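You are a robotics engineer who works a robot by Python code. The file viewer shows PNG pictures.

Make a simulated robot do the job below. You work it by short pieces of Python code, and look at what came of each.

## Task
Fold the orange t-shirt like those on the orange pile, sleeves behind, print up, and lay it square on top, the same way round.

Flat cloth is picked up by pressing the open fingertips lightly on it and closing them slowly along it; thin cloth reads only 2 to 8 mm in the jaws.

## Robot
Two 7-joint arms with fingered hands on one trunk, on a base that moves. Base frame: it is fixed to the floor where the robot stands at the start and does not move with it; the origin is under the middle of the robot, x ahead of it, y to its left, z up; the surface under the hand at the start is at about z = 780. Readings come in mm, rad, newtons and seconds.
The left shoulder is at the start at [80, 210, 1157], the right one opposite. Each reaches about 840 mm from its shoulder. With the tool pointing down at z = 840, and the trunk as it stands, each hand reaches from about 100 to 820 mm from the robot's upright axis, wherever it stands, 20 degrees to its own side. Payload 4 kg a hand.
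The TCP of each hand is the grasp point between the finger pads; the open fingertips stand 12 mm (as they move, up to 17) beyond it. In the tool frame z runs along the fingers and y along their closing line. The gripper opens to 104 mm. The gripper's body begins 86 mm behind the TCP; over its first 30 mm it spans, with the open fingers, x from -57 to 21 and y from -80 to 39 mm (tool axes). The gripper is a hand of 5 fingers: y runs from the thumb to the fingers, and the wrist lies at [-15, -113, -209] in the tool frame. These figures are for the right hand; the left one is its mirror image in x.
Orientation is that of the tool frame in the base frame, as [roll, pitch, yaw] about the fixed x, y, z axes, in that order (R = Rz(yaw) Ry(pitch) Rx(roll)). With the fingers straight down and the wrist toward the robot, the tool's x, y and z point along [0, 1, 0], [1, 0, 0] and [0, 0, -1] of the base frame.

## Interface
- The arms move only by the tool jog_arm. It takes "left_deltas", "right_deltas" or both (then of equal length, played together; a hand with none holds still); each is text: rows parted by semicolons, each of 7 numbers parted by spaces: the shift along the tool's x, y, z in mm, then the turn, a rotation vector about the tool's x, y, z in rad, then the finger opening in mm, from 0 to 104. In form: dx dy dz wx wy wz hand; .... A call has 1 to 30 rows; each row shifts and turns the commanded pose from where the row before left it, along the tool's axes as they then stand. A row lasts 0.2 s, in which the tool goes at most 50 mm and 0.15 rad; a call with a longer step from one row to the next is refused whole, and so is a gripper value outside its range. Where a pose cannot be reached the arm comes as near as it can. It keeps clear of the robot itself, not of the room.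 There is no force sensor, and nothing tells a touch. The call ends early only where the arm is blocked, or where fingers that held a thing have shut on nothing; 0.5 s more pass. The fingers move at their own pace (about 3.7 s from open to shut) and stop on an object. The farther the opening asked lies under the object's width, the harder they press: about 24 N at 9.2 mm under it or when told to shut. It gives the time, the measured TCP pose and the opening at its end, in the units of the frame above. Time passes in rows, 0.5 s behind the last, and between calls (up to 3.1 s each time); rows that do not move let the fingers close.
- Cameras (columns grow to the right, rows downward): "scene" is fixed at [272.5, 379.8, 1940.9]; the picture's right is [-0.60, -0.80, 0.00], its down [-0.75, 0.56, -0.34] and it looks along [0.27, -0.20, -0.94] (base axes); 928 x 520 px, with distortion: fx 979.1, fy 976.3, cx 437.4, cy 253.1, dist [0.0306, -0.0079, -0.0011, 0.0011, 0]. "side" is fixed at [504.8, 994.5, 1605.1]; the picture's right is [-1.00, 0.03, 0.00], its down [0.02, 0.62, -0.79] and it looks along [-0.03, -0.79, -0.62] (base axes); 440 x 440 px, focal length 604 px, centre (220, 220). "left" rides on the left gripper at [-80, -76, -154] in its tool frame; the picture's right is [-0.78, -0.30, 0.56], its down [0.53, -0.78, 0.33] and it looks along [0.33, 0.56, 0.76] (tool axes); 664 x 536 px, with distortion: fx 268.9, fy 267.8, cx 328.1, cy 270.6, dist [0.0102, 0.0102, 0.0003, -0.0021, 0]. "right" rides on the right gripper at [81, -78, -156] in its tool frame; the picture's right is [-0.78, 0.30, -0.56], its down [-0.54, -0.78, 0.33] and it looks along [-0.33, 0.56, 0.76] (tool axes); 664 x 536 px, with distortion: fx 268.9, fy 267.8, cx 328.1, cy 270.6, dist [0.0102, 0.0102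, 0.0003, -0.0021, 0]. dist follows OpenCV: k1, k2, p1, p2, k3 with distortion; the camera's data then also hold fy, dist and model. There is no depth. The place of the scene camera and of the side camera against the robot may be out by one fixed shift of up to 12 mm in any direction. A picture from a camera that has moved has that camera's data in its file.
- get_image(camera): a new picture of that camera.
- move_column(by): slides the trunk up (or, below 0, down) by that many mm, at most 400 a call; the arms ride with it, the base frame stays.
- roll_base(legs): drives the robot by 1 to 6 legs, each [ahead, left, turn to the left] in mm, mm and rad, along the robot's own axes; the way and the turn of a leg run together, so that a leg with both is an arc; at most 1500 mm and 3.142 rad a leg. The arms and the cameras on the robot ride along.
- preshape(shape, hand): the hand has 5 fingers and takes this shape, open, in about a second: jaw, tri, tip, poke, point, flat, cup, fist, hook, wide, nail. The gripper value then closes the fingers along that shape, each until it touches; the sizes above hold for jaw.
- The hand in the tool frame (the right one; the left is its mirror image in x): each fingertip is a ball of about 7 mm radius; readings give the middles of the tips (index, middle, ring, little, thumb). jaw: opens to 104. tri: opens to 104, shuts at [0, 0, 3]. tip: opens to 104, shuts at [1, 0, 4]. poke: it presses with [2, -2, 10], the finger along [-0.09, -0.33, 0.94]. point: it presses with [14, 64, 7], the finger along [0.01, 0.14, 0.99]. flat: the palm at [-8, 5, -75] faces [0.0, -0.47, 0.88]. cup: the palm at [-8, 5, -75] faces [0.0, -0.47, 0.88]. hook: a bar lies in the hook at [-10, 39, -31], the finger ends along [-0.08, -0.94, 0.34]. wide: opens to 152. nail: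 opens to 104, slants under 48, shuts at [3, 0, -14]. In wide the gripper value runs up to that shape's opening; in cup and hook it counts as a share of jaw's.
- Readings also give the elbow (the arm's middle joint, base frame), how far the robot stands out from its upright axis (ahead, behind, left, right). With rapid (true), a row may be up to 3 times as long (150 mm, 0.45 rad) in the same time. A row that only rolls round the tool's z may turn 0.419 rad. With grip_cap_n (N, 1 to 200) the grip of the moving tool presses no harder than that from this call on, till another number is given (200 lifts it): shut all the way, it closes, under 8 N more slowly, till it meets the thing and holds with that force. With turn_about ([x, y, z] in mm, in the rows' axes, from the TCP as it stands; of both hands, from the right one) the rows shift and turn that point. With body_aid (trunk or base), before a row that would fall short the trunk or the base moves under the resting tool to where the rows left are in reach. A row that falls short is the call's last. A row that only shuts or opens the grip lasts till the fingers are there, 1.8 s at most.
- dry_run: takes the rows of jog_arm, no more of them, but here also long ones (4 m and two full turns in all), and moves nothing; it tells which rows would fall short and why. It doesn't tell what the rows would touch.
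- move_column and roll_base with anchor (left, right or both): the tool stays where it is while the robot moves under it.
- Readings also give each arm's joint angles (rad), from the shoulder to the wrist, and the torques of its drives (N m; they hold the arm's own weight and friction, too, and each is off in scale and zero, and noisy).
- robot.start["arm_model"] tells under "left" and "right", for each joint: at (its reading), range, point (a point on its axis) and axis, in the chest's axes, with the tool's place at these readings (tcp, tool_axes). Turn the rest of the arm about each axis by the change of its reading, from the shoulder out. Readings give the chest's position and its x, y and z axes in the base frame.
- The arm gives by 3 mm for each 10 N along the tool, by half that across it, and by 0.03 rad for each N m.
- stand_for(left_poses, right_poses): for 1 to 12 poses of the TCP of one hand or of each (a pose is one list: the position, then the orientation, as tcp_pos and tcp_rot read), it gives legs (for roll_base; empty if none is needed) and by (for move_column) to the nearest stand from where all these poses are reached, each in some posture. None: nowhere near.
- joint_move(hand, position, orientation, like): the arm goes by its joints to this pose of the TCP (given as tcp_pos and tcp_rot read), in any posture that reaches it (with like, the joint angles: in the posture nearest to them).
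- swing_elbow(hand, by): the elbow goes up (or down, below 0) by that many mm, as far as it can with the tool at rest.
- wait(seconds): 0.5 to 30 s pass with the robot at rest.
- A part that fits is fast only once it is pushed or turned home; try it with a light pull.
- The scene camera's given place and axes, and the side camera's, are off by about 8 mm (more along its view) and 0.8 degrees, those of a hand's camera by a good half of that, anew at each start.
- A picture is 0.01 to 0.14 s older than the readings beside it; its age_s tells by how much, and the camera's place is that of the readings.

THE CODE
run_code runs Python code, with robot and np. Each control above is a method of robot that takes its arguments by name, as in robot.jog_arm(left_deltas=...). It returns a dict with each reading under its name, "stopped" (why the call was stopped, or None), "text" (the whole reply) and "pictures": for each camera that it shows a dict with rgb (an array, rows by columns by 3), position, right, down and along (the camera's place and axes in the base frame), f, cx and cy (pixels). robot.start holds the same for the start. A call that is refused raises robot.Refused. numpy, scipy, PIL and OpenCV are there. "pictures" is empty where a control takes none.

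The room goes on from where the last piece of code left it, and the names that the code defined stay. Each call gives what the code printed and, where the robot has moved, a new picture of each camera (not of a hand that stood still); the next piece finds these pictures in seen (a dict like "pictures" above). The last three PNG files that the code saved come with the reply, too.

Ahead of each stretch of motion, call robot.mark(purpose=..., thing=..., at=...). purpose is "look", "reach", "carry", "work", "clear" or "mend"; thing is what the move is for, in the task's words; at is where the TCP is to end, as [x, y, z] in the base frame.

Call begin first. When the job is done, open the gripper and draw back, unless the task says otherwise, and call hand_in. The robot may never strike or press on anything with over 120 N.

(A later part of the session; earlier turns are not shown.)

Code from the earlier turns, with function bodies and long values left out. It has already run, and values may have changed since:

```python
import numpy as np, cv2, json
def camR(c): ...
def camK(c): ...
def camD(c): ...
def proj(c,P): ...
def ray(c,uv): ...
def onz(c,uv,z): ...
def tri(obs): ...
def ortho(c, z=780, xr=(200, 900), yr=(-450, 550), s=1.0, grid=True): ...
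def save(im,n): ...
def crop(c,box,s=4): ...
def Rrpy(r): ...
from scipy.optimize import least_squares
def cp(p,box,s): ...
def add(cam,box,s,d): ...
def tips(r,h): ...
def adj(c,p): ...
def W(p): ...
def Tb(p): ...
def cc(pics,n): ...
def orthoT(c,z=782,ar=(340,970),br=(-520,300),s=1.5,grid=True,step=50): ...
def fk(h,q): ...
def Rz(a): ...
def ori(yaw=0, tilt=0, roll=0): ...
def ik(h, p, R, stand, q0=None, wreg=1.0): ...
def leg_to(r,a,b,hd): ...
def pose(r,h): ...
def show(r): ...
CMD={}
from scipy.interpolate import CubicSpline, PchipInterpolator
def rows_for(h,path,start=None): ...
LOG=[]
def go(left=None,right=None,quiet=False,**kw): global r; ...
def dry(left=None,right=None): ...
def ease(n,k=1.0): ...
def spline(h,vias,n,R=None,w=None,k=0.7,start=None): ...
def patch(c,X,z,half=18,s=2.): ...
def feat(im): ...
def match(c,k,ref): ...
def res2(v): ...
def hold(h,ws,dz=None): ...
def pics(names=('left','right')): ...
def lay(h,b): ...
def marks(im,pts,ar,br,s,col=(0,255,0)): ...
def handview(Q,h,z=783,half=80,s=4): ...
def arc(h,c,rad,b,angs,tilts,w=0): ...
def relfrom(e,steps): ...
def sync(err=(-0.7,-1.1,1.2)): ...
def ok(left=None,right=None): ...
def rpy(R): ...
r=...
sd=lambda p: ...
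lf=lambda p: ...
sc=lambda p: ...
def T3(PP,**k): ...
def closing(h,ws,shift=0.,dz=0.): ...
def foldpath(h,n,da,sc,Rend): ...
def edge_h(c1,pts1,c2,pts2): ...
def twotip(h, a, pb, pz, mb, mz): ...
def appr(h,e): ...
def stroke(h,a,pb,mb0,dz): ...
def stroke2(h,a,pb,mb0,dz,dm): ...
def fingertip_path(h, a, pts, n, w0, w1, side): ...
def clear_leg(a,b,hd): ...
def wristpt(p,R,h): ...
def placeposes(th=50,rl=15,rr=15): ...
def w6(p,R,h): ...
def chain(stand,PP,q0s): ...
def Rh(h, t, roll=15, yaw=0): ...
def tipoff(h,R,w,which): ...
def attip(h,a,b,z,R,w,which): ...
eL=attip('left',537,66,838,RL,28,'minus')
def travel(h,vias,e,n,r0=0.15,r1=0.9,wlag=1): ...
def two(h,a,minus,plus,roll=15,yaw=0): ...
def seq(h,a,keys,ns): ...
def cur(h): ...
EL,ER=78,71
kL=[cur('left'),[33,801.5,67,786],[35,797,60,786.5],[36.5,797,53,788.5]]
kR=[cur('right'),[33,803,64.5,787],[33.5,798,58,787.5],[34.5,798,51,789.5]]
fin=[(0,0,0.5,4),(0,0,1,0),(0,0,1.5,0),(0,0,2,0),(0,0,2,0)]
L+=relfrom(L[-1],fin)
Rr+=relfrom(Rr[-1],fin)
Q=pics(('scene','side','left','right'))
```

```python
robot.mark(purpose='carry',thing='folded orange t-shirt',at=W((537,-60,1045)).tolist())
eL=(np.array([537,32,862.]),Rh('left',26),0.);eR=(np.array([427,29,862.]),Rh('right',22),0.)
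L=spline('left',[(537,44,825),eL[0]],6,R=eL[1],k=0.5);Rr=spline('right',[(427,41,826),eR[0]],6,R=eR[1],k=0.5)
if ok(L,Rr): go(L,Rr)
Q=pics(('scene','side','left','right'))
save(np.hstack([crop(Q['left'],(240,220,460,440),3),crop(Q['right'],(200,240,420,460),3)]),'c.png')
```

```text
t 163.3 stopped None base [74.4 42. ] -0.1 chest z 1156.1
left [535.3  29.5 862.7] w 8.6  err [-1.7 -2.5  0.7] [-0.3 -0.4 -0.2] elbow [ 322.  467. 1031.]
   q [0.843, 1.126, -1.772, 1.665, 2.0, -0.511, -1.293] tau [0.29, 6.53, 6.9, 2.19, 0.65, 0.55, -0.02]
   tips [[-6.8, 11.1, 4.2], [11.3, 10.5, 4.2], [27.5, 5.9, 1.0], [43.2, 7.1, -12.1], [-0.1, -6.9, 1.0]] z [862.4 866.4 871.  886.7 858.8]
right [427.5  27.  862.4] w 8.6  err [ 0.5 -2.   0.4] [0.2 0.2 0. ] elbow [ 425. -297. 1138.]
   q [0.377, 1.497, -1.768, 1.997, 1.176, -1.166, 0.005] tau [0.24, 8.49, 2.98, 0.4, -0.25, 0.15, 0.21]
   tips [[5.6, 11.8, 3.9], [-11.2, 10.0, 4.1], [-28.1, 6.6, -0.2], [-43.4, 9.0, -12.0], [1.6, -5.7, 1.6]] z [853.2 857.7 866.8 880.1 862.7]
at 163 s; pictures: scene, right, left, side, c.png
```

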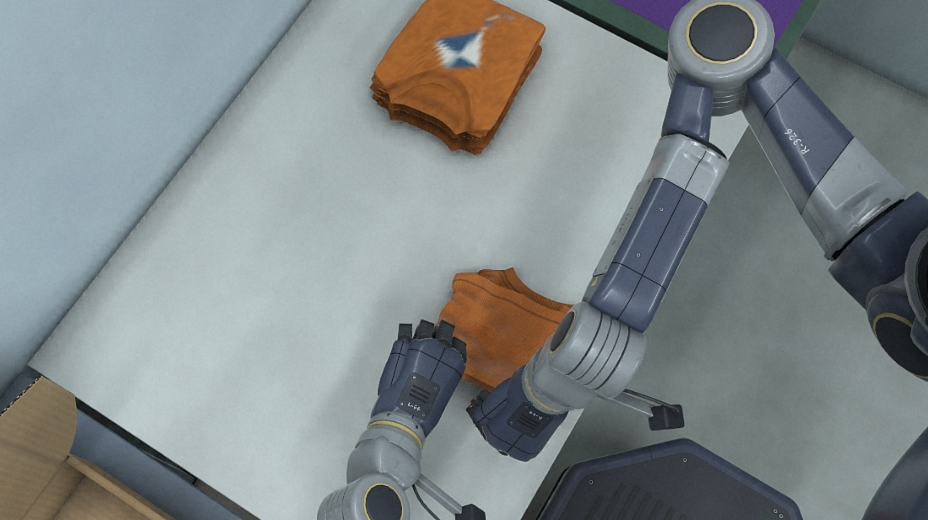

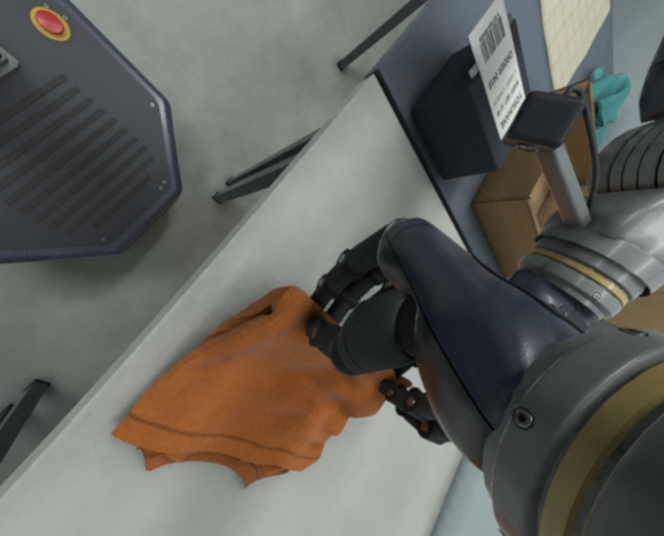

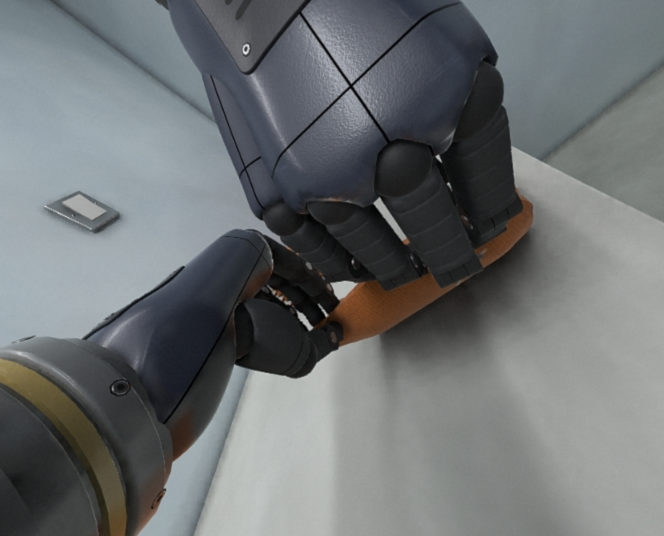

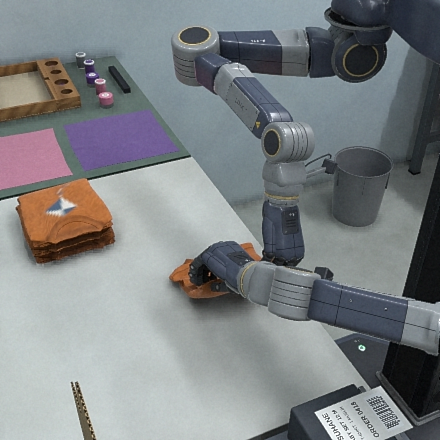

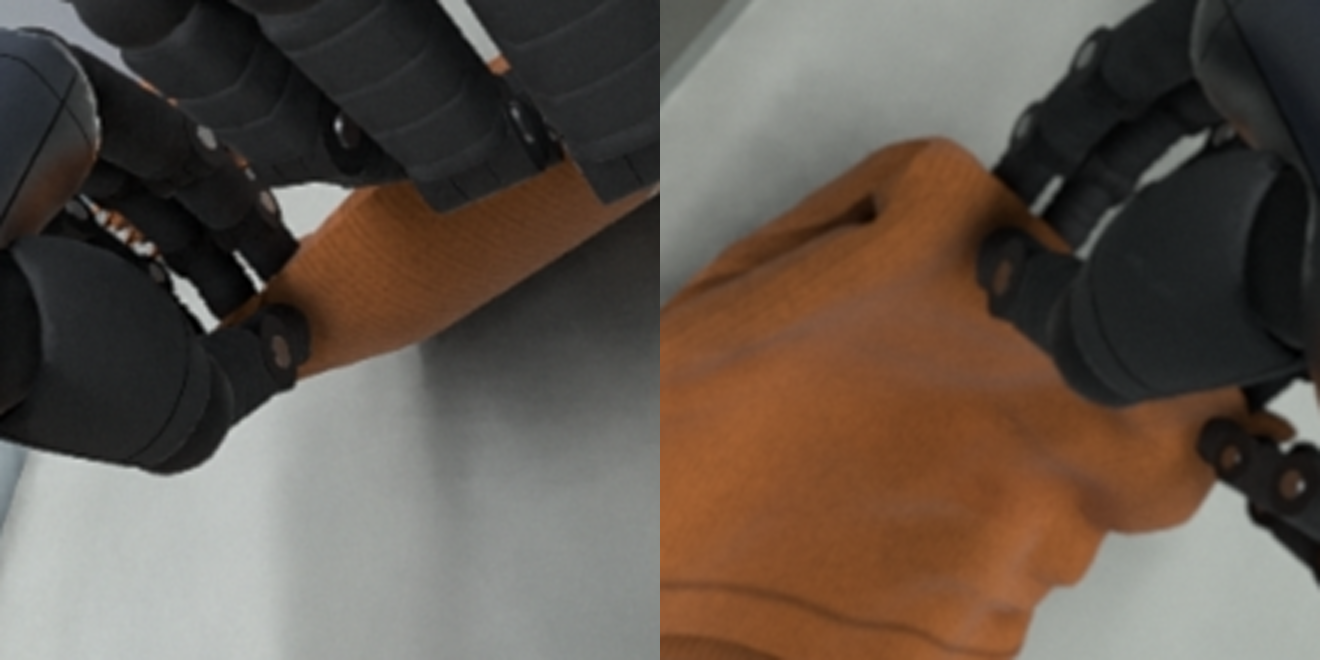

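```python
robot.mark(purpose='carry',thing='folded orange t-shirt',at=W((600,62,1068)).tolist())
vias=[(0,-5,65),(3,-4,125),(28,10,178),(63,32,206)]
L=spline('left',[CMD['left'][0]+np.array(v) for v in vias],15,R=Rh('left',-5),k=0.7)
Rr=spline('right',[CMD['right'][0]+np.array(v)+np.array([1,0,0]) for v in vias],15,R=Rh('right',-5),k=0.7)
if ok(L,Rr): go(L,Rr)
Q=pics(('scene','side','left','right'))
print('bin',Tb(onz(cc(Q,'side'),(356,215),0)))
save(crop(Q['side'],(90,100,310,340),4),'c.png')
```

```text
t 167.3 stopped None base [74.4 42. ] -0.1 chest z 1157.5
left [ 597.3   61.4 1068.8] w 8.4  err [-2.7 -2.6  0.8] [-0.2 -0.4 -0.3] elbow [ 397.  410. 1240.]
   q [0.515, 1.857, -1.438, 1.424, 1.991, -1.143, -0.745] tau [0.3, 8.59, 6.81, -1.17, 0.22, 0.76, 0.04]
   tips [[-5.8, 10.8, 3.2], [11.5, 8.8, 2.9], [27.5, 5.9, 1.0], [43.2, 7.1, -12.1], [-1.0, -7.2, 1.0]] z [1063.3 1068.3 1074.6 1091.3 1068.2]
right [ 491.3   58.7 1068.5] w 7.2  err [ 0.3 -2.3  0.5] [0.  0.2 0.2] elbow [ 395. -350. 1163.]
   q [0.583, 1.613, -1.182, 1.855, 1.703, -1.157, -0.346] tau [0.56, 9.11, 3.65, -1.5, 0.04, 0.73, 0.22]
   tips [[5.7, 10.5, 3.6], [-9.9, 10.0, 4.3], [-27.9, 5.9, 0.8], [-42.8, 7.9, -12.1], [0.2, -4.6, 0.9]] z [1064.5 1067.7 1075.3 1091.7 1067.2]
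bin [[-558.299 -939.538    0.   ]]
at 169 s; pictures: scene, right, left, side, c.png
```

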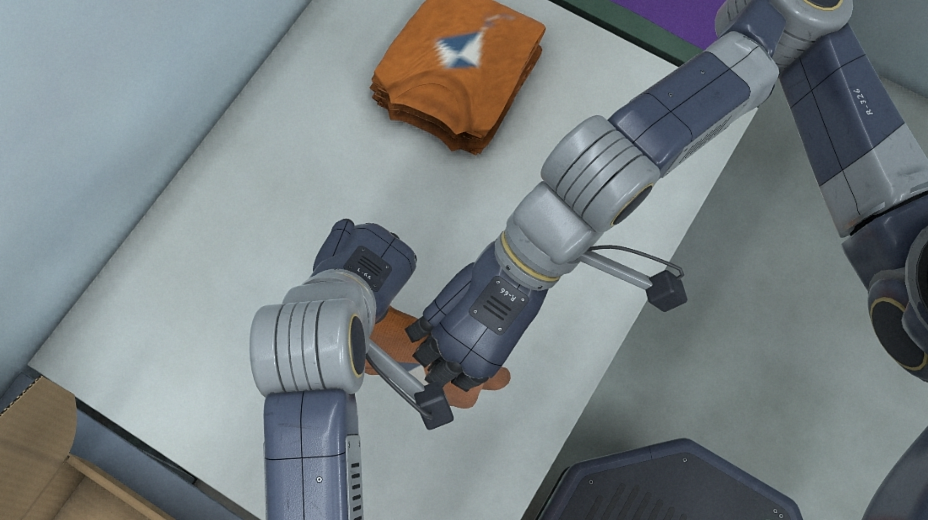

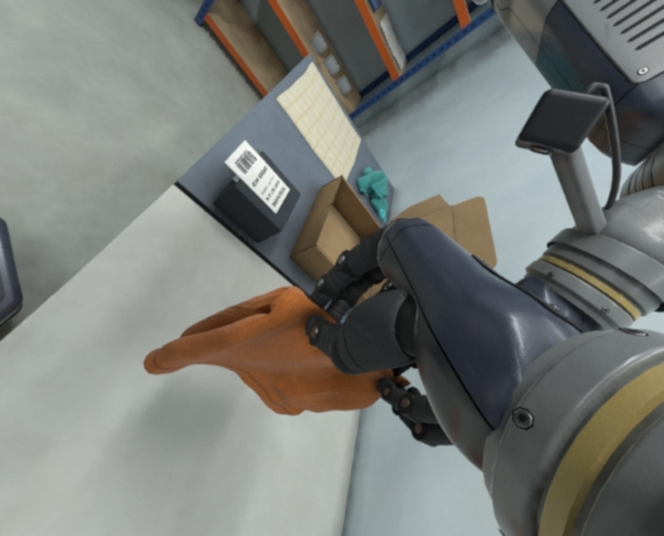

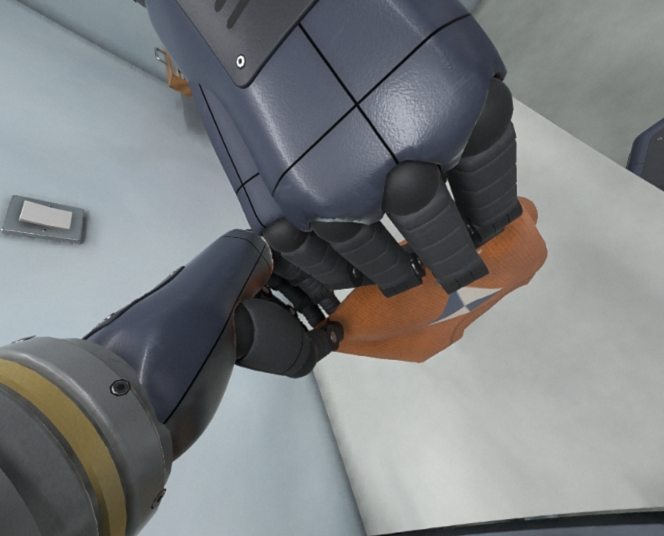

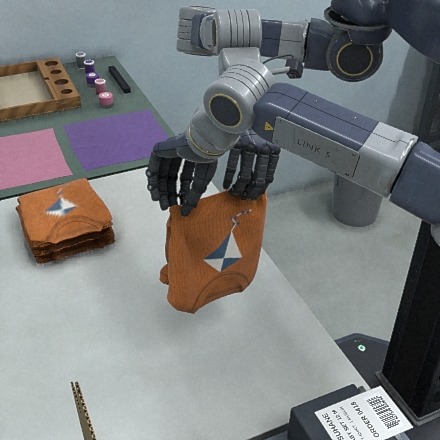

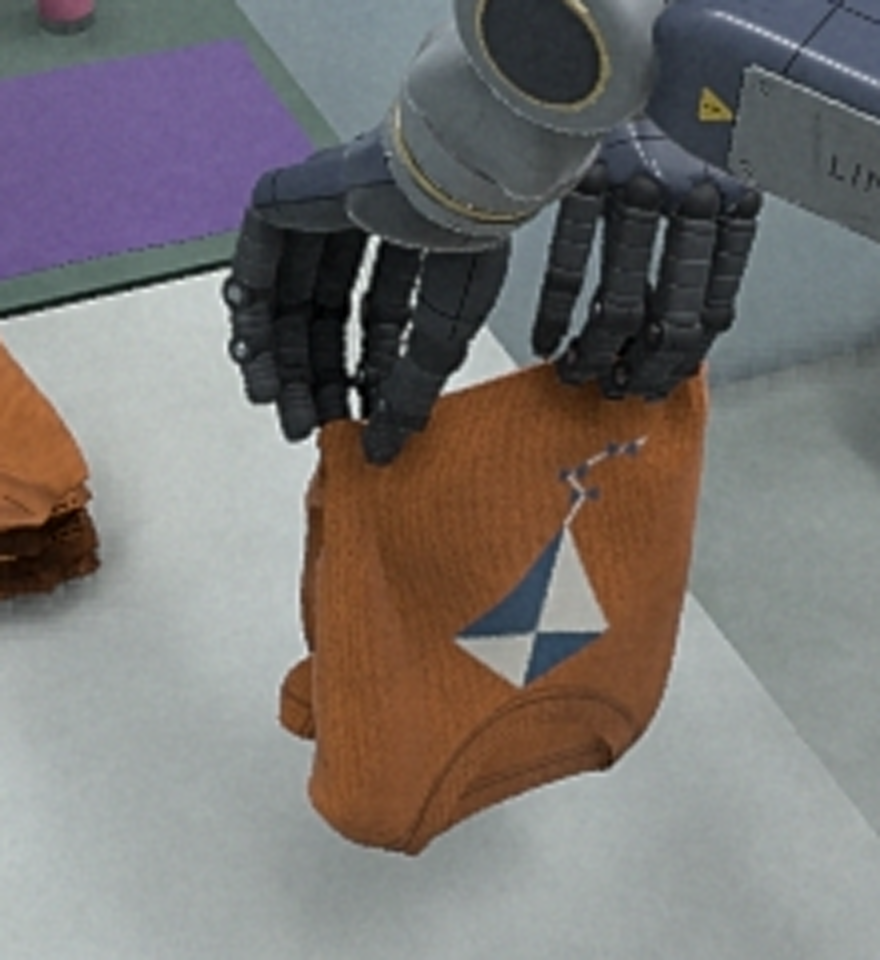

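```python
save(crop(Q['left'],(320,180,570,380),4),'a.png')
save(crop(Q['right'],(130,270,400,430),4),'b.png')
save(crop(Q['scene'],(350,290,530,430),6),'c.png')
T3(Q,kitetop=[('side',(90+523/4,100+687/4)),('left',(470,312))],kitefar=[('side',(90+456/4,100+637/4)),('left',(426,325))],kitenear=[('side',(90+610/4,100+628/4)),('left',(502,288))])
for nm,uv in(('fartip',(193.8,313.8)),('neartip',(242,292))):
    for z in(860,870,880,890): print(nm,Tb(onz(cc(Q,'side'),uv,z)).round(0))
```

```text
kitetop [546.  83. 937.] [0.3, 0.3]
kitefar [574.  80. 972.] [0.9, 0.9]
kitenear [508.  83. 956.] [0.7, 0.7]
fartip [[594.  83. 860.]]
fartip [[597.  92. 870.]]
fartip [[600. 100. 880.]]
fartip [[603. 109. 890.]]
neartip [[498.  68. 860.]]
neartip [[503.  77. 870.]]
neartip [[507.  86. 880.]]
neartip [[512.  95. 890.]]
at 169 s; pictures: a.png, b.png, c.png
```

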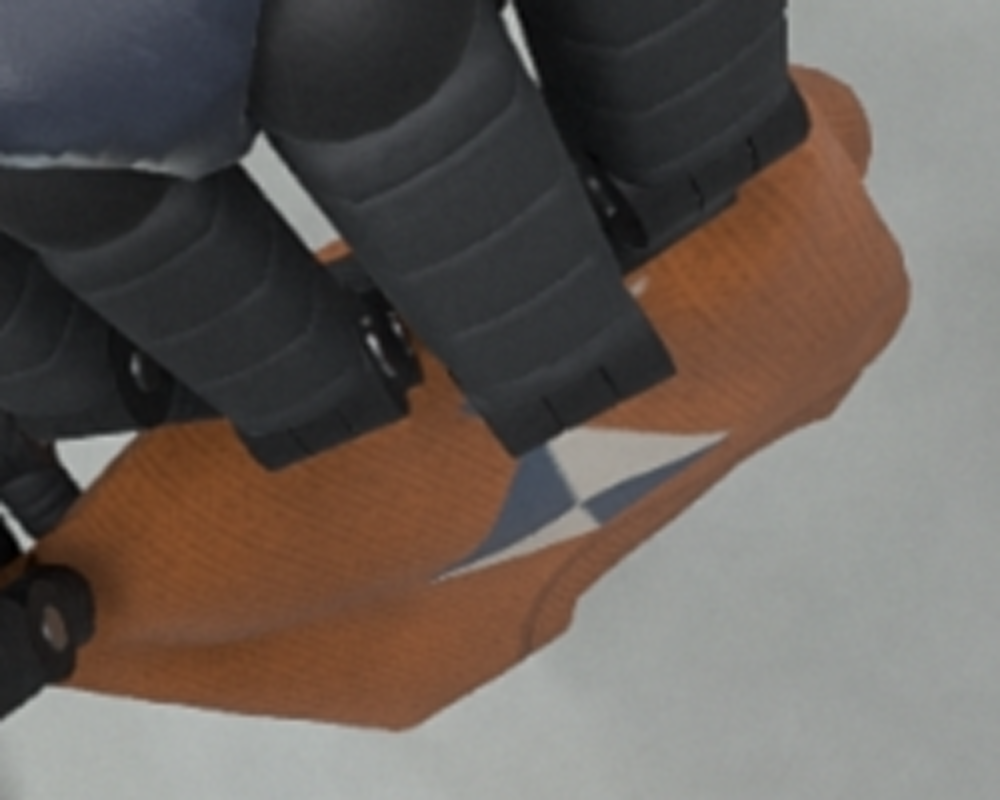

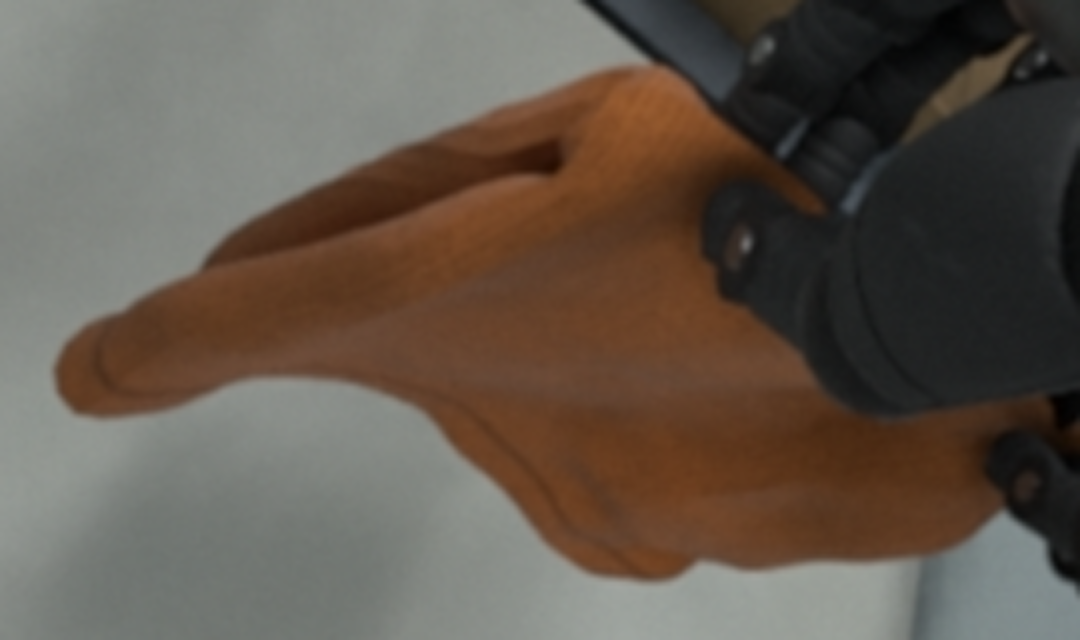

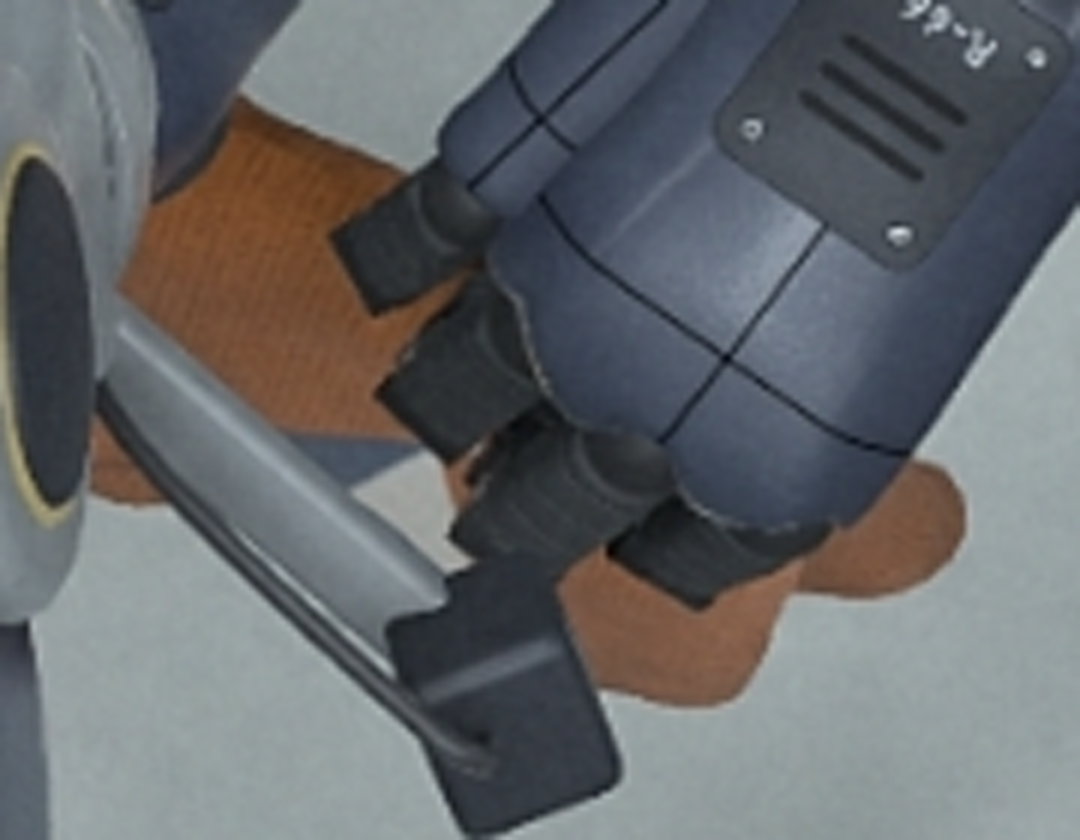

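```python
T3(Q,fartip=[('side',(193.8,313.8)),('left',(320+570/4,180+628/4))],
 neartip=[('side',(242,292)),('left',(320+830/4,180+415/4))],
 farsh=[('side',(90+312/4,100+800/4)),('left',(320+405/4,180+728/4))],
 nearsh=[('left',(320+905/4,180+300/4)),('scene',(350+735/6,290+700/6))],
 nearhem=[('right',(130+65/4,270+385/4)),('scene',(350+960/6,290+530/6)),('left',(320+862/4,180+110/4))],
 farhem=[('right',(130+650/4,270+575/4)),('side',(90+285/4,100+720/4))],
 nearfold=[('right',(130+630/4,270+68/4)),('side',(90+705/4,100+375/4))])
print(Tb(tips(r,'left')).round(0),Tb(tips(r,'right')).round(0))
# hem stitch line of the hanging lower half, seen by the right camera, assuming heights
for uv in[(130+430/4,270+405/4),(130+540/4,270+540/4),(130+250/4,270+378/4)]:
    print([Tb(onz(cc(Q,'right'),uv,z)).round(0).tolist() for z in(900,920)])
```

```text
fartip [593.  87. 863.] [2.3, 2.3]
neartip [501.  74. 867.] [0.2, 0.2]
farsh [634.  93. 913.] [6.4, 6.4]
nearsh [473.  53. 840.] [0.7, 0.7]
nearhem [452.  18. 893.] [3.8, 3.8, 5.2]
farhem [632.  32. 909.] [2.1, 2.1]
nearfold [ 462.   68. 1058.] [1.2, 1.2]
[[ 592.   51. 1063.]
 [ 609.   53. 1068.]
 [ 624.   55. 1075.]
 [ 636.   52. 1091.]
 [ 597.   69. 1068.]] [[ 487.   70. 1065.]
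 [ 502.   69. 1068.]
 [ 518.   64. 1075.]
 [ 530.   65. 1092.]
 [ 491.   54. 1067.]]
[[[541.0, 47.0, 900.0]], [[530.0, 42.0, 920.0]]]
[[[595.0, 28.0, 900.0]], [[580.0, 24.0, 920.0]]]
[[[491.0, 33.0, 900.0]], [[483.0, 29.0, 920.0]]]
at 169 s; pictures: none, as the robot has not moved
```

```python
def layposes(th):
    out=[]
    for b,z,t in[(-190,1000,25),(-300,965,32),(-380,900,th),(-422,850,th),(-452,880,th)]:
        out.append(((np.array([787,b+3,z]),Rh('left',-t,15,3)),(np.array([680,b-3,z]),Rh('right',-t,15,3))))
    return out
q0s=[np.array(r['left_joint angles']),np.array(r['right_joint angles'])]
for st in[(160,-270,-27,1157),(170,-255,-30,1157),(175,-250,-28,1157),(150,-285,-27,1157)]:
    PP=layposes(42)
    sl=np.array([st[0],st[1],st[3]])+Rz(st[2])@np.array([80,210,0]);sr=np.array([st[0],st[1],st[3]])+Rz(st[2])@np.array([80,-210,0])
    print(st,'clear',round(clear_leg(*st[:3])),'min while turning',round(min(clear_leg(st[0],st[1]+67*(1-u),st[2]*u) for u in np.linspace(0,1,20))),[round(np.linalg.norm(wristpt(*P[0],'left')-sl)) for P in PP],[round(np.linalg.norm(wristpt(*P[1],'right')-sr)) for P in PP])
chain((170,-255,-30,1157),layposes(42),q0s)
```

```text
(160, -270, -27, 1157) clear 38 min while turning 34 [431, 466, 528, 559, 575] [526, 521, 558, 586, 583]
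(170, -255, -30, 1157) clear 39 min while turning 35 [414, 452, 517, 549, 566] [525, 524, 563, 592, 590]
(175, -250, -28, 1157) clear 35 min while turning 31 [416, 457, 524, 557, 574] [511, 511, 552, 582, 581]
(150, -285, -27, 1157) clear 40 min while turning 36 [439, 469, 527, 557, 572] [539, 531, 565, 591, 588]
left [ 787 -187 1000] err 0.0 margin 0.53 [ 1.11  1.64 -1.37  1.48  1.58 -1.47 -0.76] elbow [ 579.   69. 1175.]
left [ 787 -297  965] err 0.0 margin 0.50 [ 0.72  1.6  -1.46  1.29  1.43 -1.51 -0.57] elbow [ 632.  -37. 1166.]
left [ 787 -377  900] err 0.0 margin 0.48 [ 0.32  1.5  -1.56  0.92  1.29 -1.52 -0.55] elbow [ 639. -154. 1138.]
left [ 787 -419  850] err 0.0 margin 0.55 [ 0.15  1.39 -1.49  0.69  1.18 -1.45 -0.6 ] elbow [ 623. -203. 1103.]
left [ 787 -449  880] err 0.0 margin 0.50 [ 0.03  1.44 -1.41  0.54  1.15 -1.5  -0.65] elbow [ 612. -238. 1115.]
right [ 680 -193 1000] err 0.0 margin 0.83 [-0.38  1.24 -0.86  0.87  1.72 -1.13 -1.25] elbow [ 406. -533. 1048.]
right [ 680 -303  965] err 0.0 margin 0.69 [-0.18  1.07 -0.69  0.87  1.76 -1.32 -1.48] elbow [ 369. -575. 1000.]
right [ 680 -383  900] err 0.0 margin 0.48 [-0.14  1.   -0.51  0.55  1.83 -1.52 -1.83] elbow [ 353. -578.  980.]
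right [ 680 -425  850] err 0.1 margin 0.13 [-0.17  1.09 -0.34  0.17  1.68 -1.64 -2.1 ] elbow [ 371. -572. 1003.]
right [ 680 -455  880] err 0.0 margin 0.16 [-0.12  1.13 -0.32  0.2   1.65 -1.7  -2.05] elbow [ 371. -586. 1013.]
at 169 s; pictures: none, as the robot has not moved
```

```python
robot.mark(purpose='carry',thing='folded orange t-shirt',at=W((688,-172,1068)).tolist())
leg=leg_to(r,165,-192,0);print(leg)
r=robot.roll_base(legs=[leg]);LOG.append(r);sync();show(r)
```

```text
[90.74347042053391, -233.92393972235027, 0.0009911184307752063]
t 171.5 stopped None base [ 168.  -192.4] -0.1 chest z 1157.7
left [ 687.5 -175.6 1068.3] w 8.4  err [-0.7 -1.1  1.2] [0. 0. 0.] elbow [ 493.  173. 1216.]
   q [0.503, 1.78, -1.353, 1.424, 1.892, -1.215, -0.716] tau [0.3, 9.36, 7.04, -0.91, 0.24, 0.67, 0.05]
   tips [[-5.8, 10.8, 3.2], [11.5, 8.8, 2.9], [27.5, 5.9, 1.0], [43.2, 7.1, -12.1], [-1.0, -7.2, 1.0]] z [1062.8 1067.8 1074.1 1090.7 1067.7]
right [ 581.9 -179.3 1067.9] w 7.2  err [-0.7 -1.1  1.2] [0. 0. 0.] elbow [ 485. -587. 1162.]
   q [0.585, 1.611, -1.183, 1.855, 1.702, -1.157, -0.347] tau [0.49, 8.95, 3.72, -1.22, 0.07, 0.75, 0.26]
   tips [[5.7, 10.5, 3.6], [-9.9, 10.0, 4.3], [-27.9, 5.9, 0.8], [-42.8, 7.9, -12.1], [0.2, -4.6, 0.9]] z [1063.9 1067.1 1074.7 1091.1 1066.6]
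at 172 s; pictures: scene, right, left, side
```

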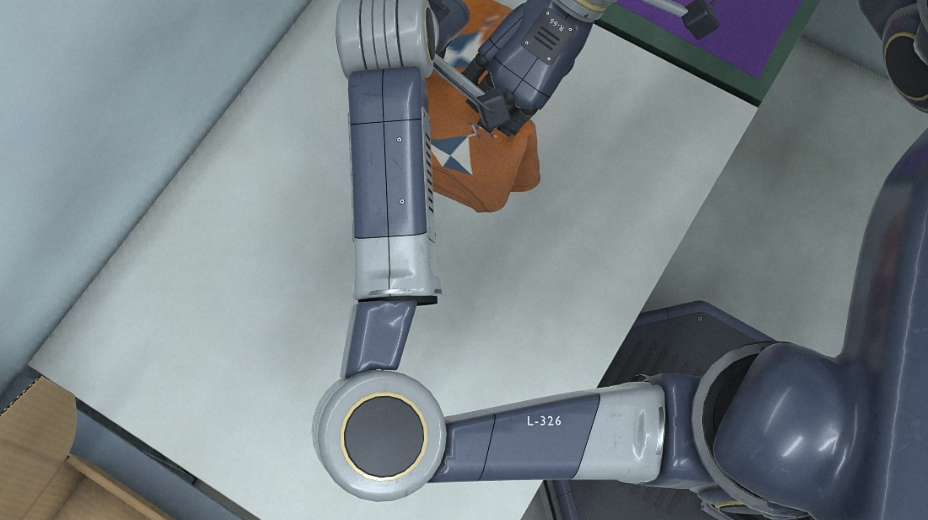

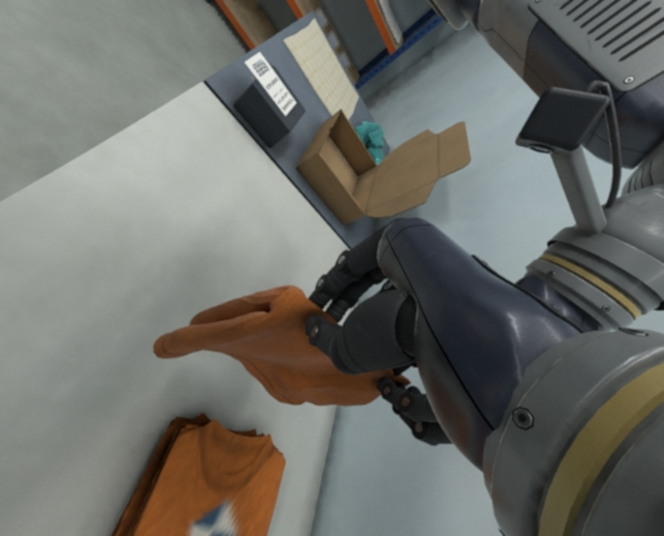

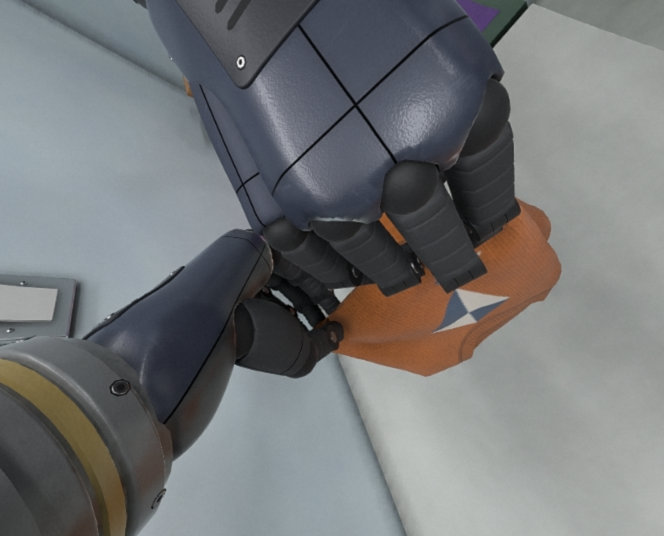

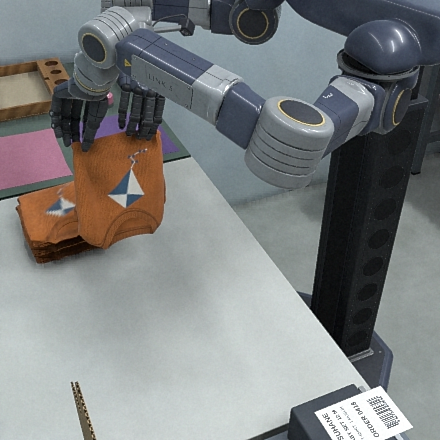

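```python
robot.mark(purpose='carry',thing='folded orange t-shirt',at=W((688,-176,1068)).tolist())
leg=leg_to(r,165,-260,-27);print(leg,clear_leg(165,-260,-27))
r=robot.roll_base(legs=[leg],anchor='both');LOG.append(r);print(r['stopped']);show(r)
```

```text
[13.086813494565819, -66.98131381011875, -0.46924777960769376] 38.1896955138385
None
t 174.9 stopped None base [ 166.7 -218.8] -8.5 chest z 1157.7
left [ 686.8 -175.7 1068. ] w 8.4  err [-1.5 -1.1  0.9] [-0.3  0.2 -0.2] elbow [ 499.  174. 1209.]
   q [0.803, 1.761, -1.299, 1.588, 1.908, -1.234, -0.698] tau [-0.49, 8.69, 7.2, -1.08, 0.3, 0.66, 0.06]
   tips [[-5.8, 10.8, 3.2], [11.5, 8.8, 2.9], [27.5, 5.9, 1.0], [43.2, 7.1, -12.1], [-1.0, -7.2, 1.0]] z [1062.5 1067.5 1073.7 1090.3 1067.4]
right [ 581.4 -179.  1067.5] w 7.2  err [-1.1 -0.8  0.8] [ 0.2  0.1 -0.3] elbow [ 473. -590. 1172.]
   q [0.323, 1.641, -1.239, 1.71, 1.695, -1.112, -0.377] tau [0.51, 10.42, 3.93, -1.32, 0.08, 0.68, 0.22]
   tips [[5.7, 10.5, 3.6], [-9.9, 10.0, 4.3], [-27.9, 5.9, 0.8], [-42.8, 7.9, -12.1], [0.2, -4.6, 0.9]] z [1063.5 1066.8 1074.3 1090.7 1066.2]
at 175 s; pictures: scene, side
```

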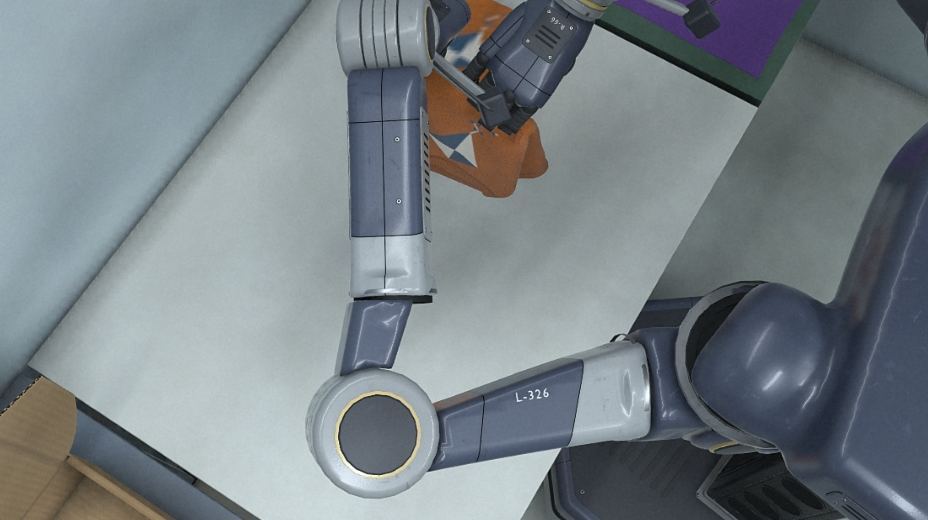

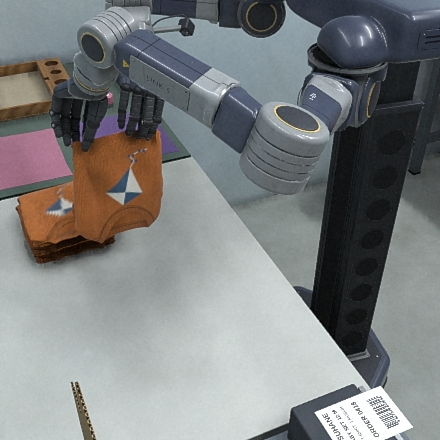

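```python
print(r['text'])
print(LOG[-2]['text'][:400])
```

```text
clock: 174.9
left_tcp_pos: [703.2, 89.5, 1068.0]
left_tcp_rot: [-3.058, -0.263, 0.348]
left_grip_width: 8.4
left_shape: jaw
left_fingertips: [[-5.8, 10.8, 3.2], [11.5, 8.8, 2.9], [27.5, 5.9, 1.0], [43.2, 7.1, -12.1], [-1.0, -7.2, 1.0]]
left_joint angles: [0.803, 1.761, -1.299, 1.588, 1.908, -1.234, -0.698]
left_joint torques: [-0.49, 8.69, 7.2, -1.08, 0.3, 0.66, 0.06]
left_elbow: [400.0, 345.0, 1209.0]
right_tcp_pos: [606.5, 47.6, 1067.5]
right_tcp_rot: [3.048, 0.255, -2.788]
right_grip_width: 7.2
right_shape: jaw
right_fingertips: [[5.7, 10.5, 3.6], [-9.9, 10.0, 4.3], [-27.9, 5.9, 0.8], [-42.8, 7.9, -12.1], [0.2, -4.6, 0.9]]
right_joint angles: [0.323, 1.641, -1.239, 1.71, 1.695, -1.112, -0.377]
right_joint torques: [0.51, 10.42, 3.93, -1.32, 0.08, 0.68, 0.22]
right_elbow: [657.0, -374.0, 1172.0]
trunk travel left (down, up): [-533.0, 307.0]
robot x, y, heading: [235.5, -142.1, 0.228]
stands out: [560.0, 270.0, 500.0, 390.0]
chest position: [238.3, -139.5, 1157.7]
chest axes: [[0.9738, 0.2275, -0.0031], [-0.2275, 0.9738, -0.0008], [0.0028, 0.0014, 1.0]]
cut short: leg 1
clock: 171.5
left_tcp_pos: [703.9, 89.8, 1068.3]
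left_tcp_rot: [-3.053, -0.266, 0.35]
left_grip_width: 8.4
left_shape: jaw
left_fingertips: [[-5.8, 10.8, 3.2], [11.5, 8.8, 2.9], [27.5, 5.9, 1.0], [43.2, 7.1, -12.1], [-1.0, -7.2, 1.0]]
left_joint angles: [0.503, 1.78, -1.353, 1.424, 1.892, -1.215, -0.716]
left_joint torques: [0.3, 9.36, 7.04, -0.91, 0.24, 0.67, 0.05]
left_elbow: [395.0, 342.0, 1216
at 175 s; pictures: none, as the robot has not moved
```

```python
robot.mark(purpose='carry',thing='folded orange t-shirt',at=W((780,-172,1003)).tolist())
r=robot.move_column(by=-65);LOG.append(r);sync();show(r)
eL=(np.array([779.5,-170,1002.]),Rh('left',-25,15,2),0.);eR=(np.array([672,-176,1002.]),Rh('right',-25,15,2),0.)
L=spline('left',[eL[0]],10,R=eL[1],k=1.0);Rr=spline('right',[eR[0]],10,R=eR[1],k=1.0)
if ok(L,Rr): go(L,Rr)
```

```text
t 176.6 stopped None base [ 166.7 -218.8] -8.5 chest z 1095.7
left [ 686.2 -175.9 1003.4] w 8.4  err [-0.7 -1.1  1.2] [0. 0. 0.] elbow [ 499.  174. 1145.]
   q [0.803, 1.752, -1.297, 1.592, 1.895, -1.234, -0.695] tau [0.03, 7.99, 6.51, -0.88, 0.14, 0.77, 0.03]
   tips [[-5.8, 10.8, 3.2], [11.5, 8.8, 2.9], [27.5, 5.9, 1.0], [43.2, 7.1, -12.1], [-1.0, -7.2, 1.0]] z [ 997.9 1002.9 1009.1 1025.7 1002.8]
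right [ 581.2 -178.8 1002.9] w 7.2  err [-0.7 -1.1  1.2] [0. 0. 0.] elbow [ 474. -590. 1108.]
   q [0.321, 1.632, -1.241, 1.712, 1.684, -1.112, -0.377] tau [0.65, 9.52, 3.83, -1.08, -0.01, 0.8, 0.19]
   tips [[5.7, 10.5, 3.6], [-9.9, 10.0, 4.3], [-27.9, 5.9, 0.8], [-42.8, 7.9, -12.1], [0.2, -4.6, 0.9]] z [ 998.9 1002.2 1009.8 1026.1 1001.6]
t 179.4 stopped None base [ 166.7 -218.8] -8.5 chest z 1092.6
left [ 778.7 -171.5 1003.1] w 8.4  err [-0.8 -1.5  1.1] [-0.   0.1 -0.2] elbow [ 548.   71. 1182.]
   q [0.41, 1.876, -1.501, 1.047, 1.792, -1.473, -0.855] tau [0.32, 10.95, 5.92, -0.92, -0.01, 0.48, 0.04]
   tips [[-5.8, 10.8, 3.2], [11.5, 8.8, 2.9], [27.5, 5.9, 1.0], [43.2, 7.1, -12.1], [-1.0, -7.2, 1.0]] z [ 994.4  999.5 1006.1 1020.8 1005. ]
right [ 671.4 -177.3 1003.2] w 7.2  err [-0.6 -1.3  1.2] [-0.1  0.1 -0.2] elbow [ 466. -585. 1020.]
   q [0.321, 1.356, -1.115, 1.426, 1.829, -1.005, -0.845] tau [0.59, 12.41, 3.75, 1.65, 0.61, 0.81, 0.28]
   tips [[5.7, 10.5, 3.6], [-9.9, 10.0, 4.3], [-27.9, 5.9, 0.8], [-42.8, 7.9, -12.1], [0.2, -4.6, 0.9]] z [1003.1 1005.9 1011.5 1027.1 1000.4]
at 180 s; pictures: scene, right, left, side
```

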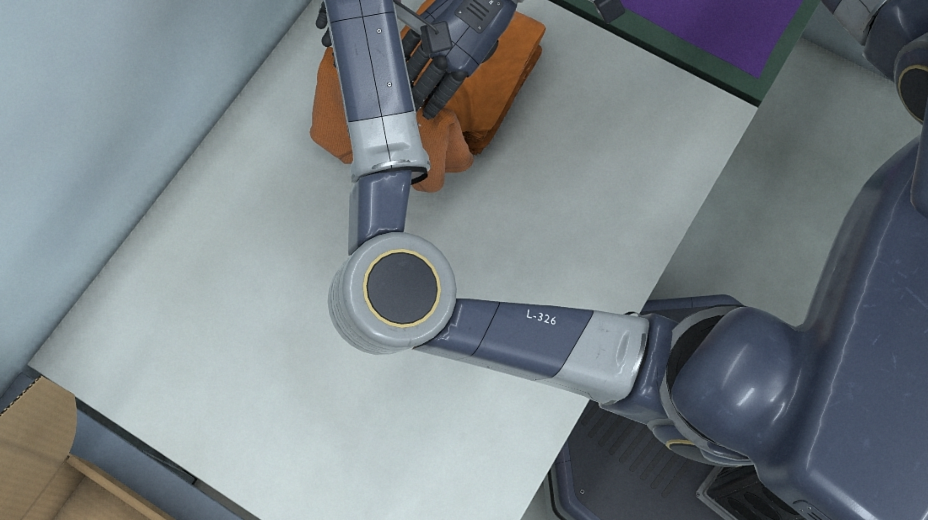

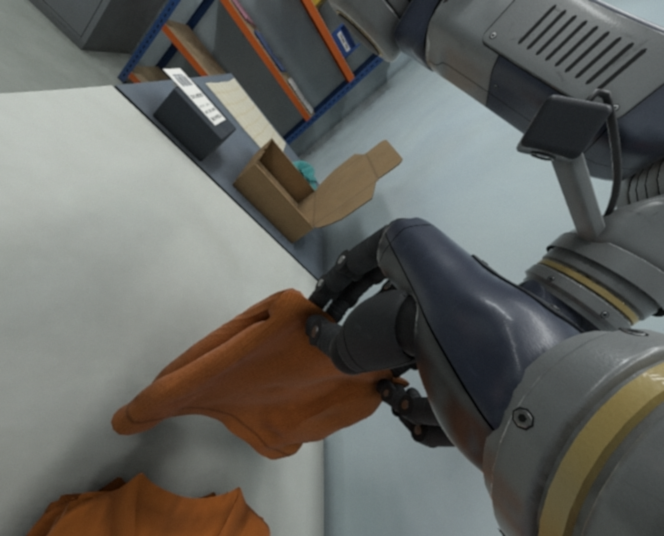

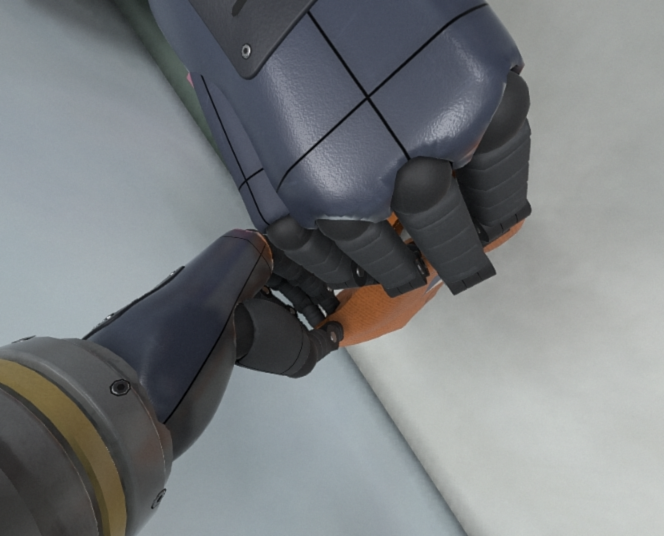

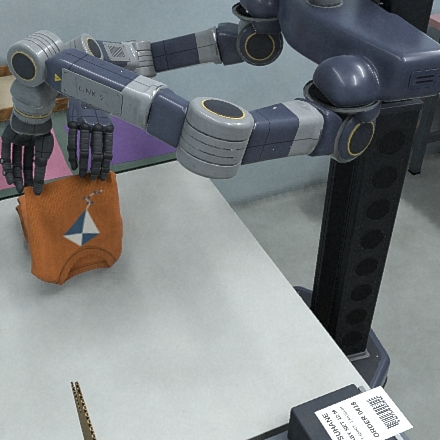

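```python
robot.mark(purpose='carry',thing='folded orange t-shirt',at=W((779,-171,1003)).tolist())
leg=leg_to(r,165,-260,-27);print(leg)
r=robot.roll_base(legs=[leg],anchor='both');LOG.append(r);print(r['stopped'],r['text'][-60:]);show(r)
Q=pics(('scene','side','left','right'))
save(Q['right']['rgb'],'b.png')
```

```text
[11.043134230595976, -39.89732224890791, -0.3222477796076938]
None 2, 0.9814, -0.0007], [0.0032, 0.0013, 1.0]]
cut short: leg 1
t 181.9 stopped None base [ 165.2 -220.9] -10.7 chest z 1092.5
left [ 778.7 -170.2 1002.6] w 8.4  err [-0.8 -0.2  0.6] [-0.1  0.2  0.1] elbow [ 549.   75. 1186.]
   q [0.492, 1.89, -1.508, 1.101, 1.817, -1.459, -0.841] tau [-0.63, 10.2, 5.68, -1.53, 0.05, 0.35, -0.03]
   tips [[-5.8, 10.8, 3.2], [11.5, 8.8, 2.9], [27.5, 5.9, 1.0], [43.2, 7.1, -12.1], [-1.0, -7.2, 1.0]] z [ 993.9  999.  1005.6 1020.2 1004.5]
right [ 671.8 -176.6 1002.9] w 7.2  err [-0.2 -0.6  0.9] [ 0.  -0.2 -0.1] elbow [ 463. -586. 1025.]
   q [0.262, 1.372, -1.129, 1.386, 1.847, -0.988, -0.867] tau [0.52, 11.7, 4.01, 1.18, 0.72, 0.72, 0.17]
   tips [[5.7, 10.5, 3.6], [-9.9, 10.0, 4.3], [-27.9, 5.9, 0.8], [-42.8, 7.9, -12.1], [0.2, -4.6, 0.9]] z [1002.8 1005.7 1011.4 1027.  1000.1]
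at 182 s; pictures: scene, side, b.png
```

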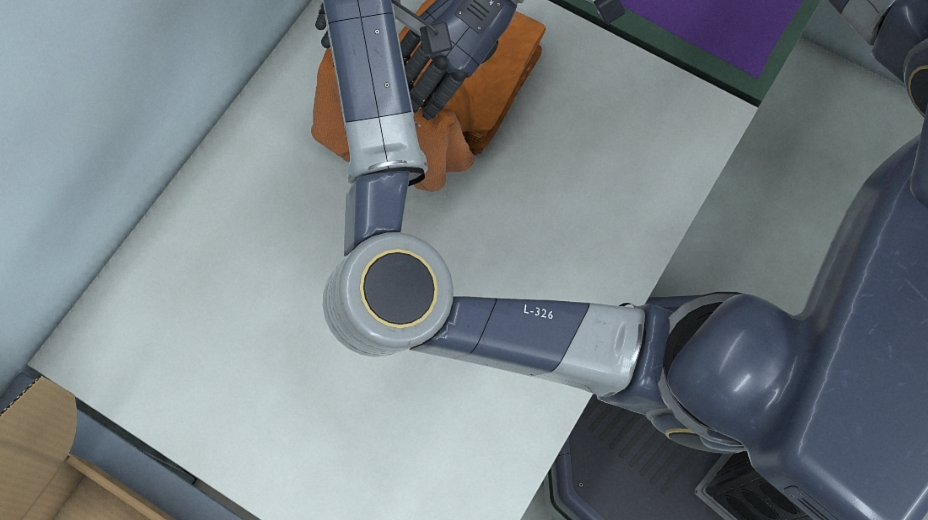

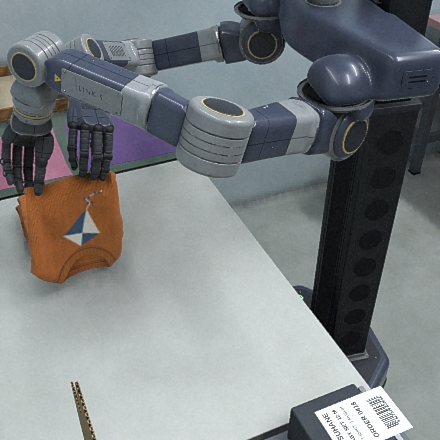

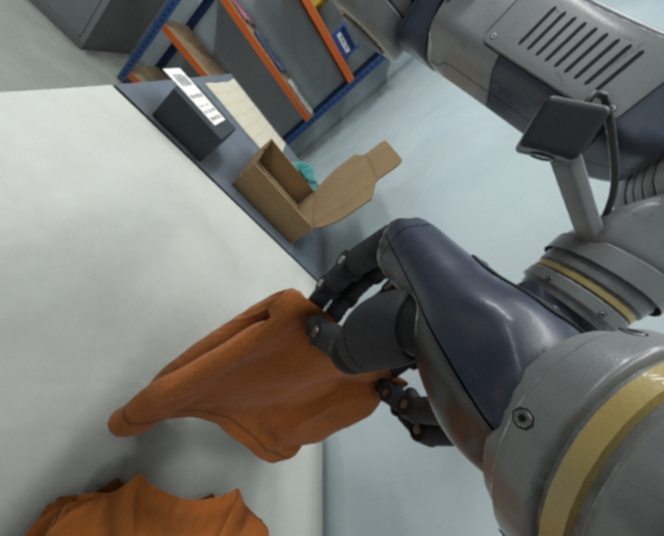

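```python
T3(Q,nearhem=[('right',(112,428)),('scene',(468,165))],farhem=[('right',(278,461)),('side',(17,208))],
 piletipN=[('right',(136,476)),('side0',(0,0))][:1]+[('right',(136,476))]) if False else None
T3(Q,nearhem=[('right',(112,428)),('scene',(470,163))],farhem=[('right',(278,461)),('side',(17,208))])
for nm,uv in(('pile near tip',(136,476)),('pile far tip',(237,489))):
    print(nm,[Tb(onz(cc(Q,'right'),uv,z)).round(0).tolist() for z in(828,833,838)])
def laypath(keys,n,k=0.6):
    K=np.array(keys,float) # b,z,a,yaw,tiltL,rollL,tiltR,rollR
    s=np.r_[0,np.cumsum(np.linalg.norm(np.diff(K[:,:2],axis=0),axis=1))];s/=s[-1];f=PchipInterpolator(s,K)
    L=[];Rr=[]
    for u in ease(n,k):
        b,z,a,yaw,tl,rl,tr,rr=f(u);d=53.8*np.array([np.cos(np.radians(yaw)),np.sin(np.radians(yaw)),0]);c=np.array([a,b,z])
        L.append((c+d,Rh('left',tl,rl,yaw),0.));Rr.append((c-d,Rh('right',tr,rr,yaw),0.))
    return L,Rr
keys=[(-173,1002,725.7,3.2,-25,15,-25,15),(-205,988,726,3,-26,15,-27,15),(-250,984,727,3,-28,16,-32,15),(-300,970,728.5,3,-30,18,-36,16),(-345,940,730.5,3,-30,20,-40,17),(-385,898,732,3,-30,21,-42,18),(-423,856,733.5,3,-28,22,-42,18)]
L,Rr=laypath(keys,24)
print(ok(L,Rr))
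q=np.array(r['left_joint angles'])
for e in L[3::4]:
    q,er,m,pts=ik('left',e[0],e[1],(165.2,-220.9,-10.7,1092),q);print(e[0].round(0),round(er,1),round(m,2),q.round(2))
```

```text
nearhem [ 637. -210.  826.] [1.1, 1.1]
farhem [ 790. -229.  901.] [36.8, 36.8]
pile near tip [[[670.0, -234.0, 828.0]], [[668.0, -235.0, 833.0]], [[666.0, -237.0, 838.0]]]
pile far tip [[[765.0, -226.0, 828.0]], [[761.0, -227.0, 833.0]], [[757.0, -229.0, 838.0]]]
True
[ 780. -201.  988.] 0.0 0.43 [ 0.37  1.73 -1.32  1.02  1.54 -1.57 -0.8 ]
[ 781. -254.  983.] 0.0 0.41 [ 0.18  1.71 -1.31  0.9   1.43 -1.6  -0.77]
[ 783. -313.  962.] 0.0 0.45 [-0.02  1.67 -1.3   0.75  1.3  -1.56 -0.77]
[ 785. -362.  921.] 0.0 0.53 [-0.17  1.59 -1.26  0.6   1.17 -1.47 -0.79]
[ 786. -398.  881.] 0.0 0.39 [-0.31  1.52 -1.18  0.42  1.05 -1.38 -0.83]
[ 787. -420.  856.] 0.0 0.27 [-0.4   1.49 -1.08  0.3   0.96 -1.29 -0.86]
at 182 s; pictures: scene, side
```

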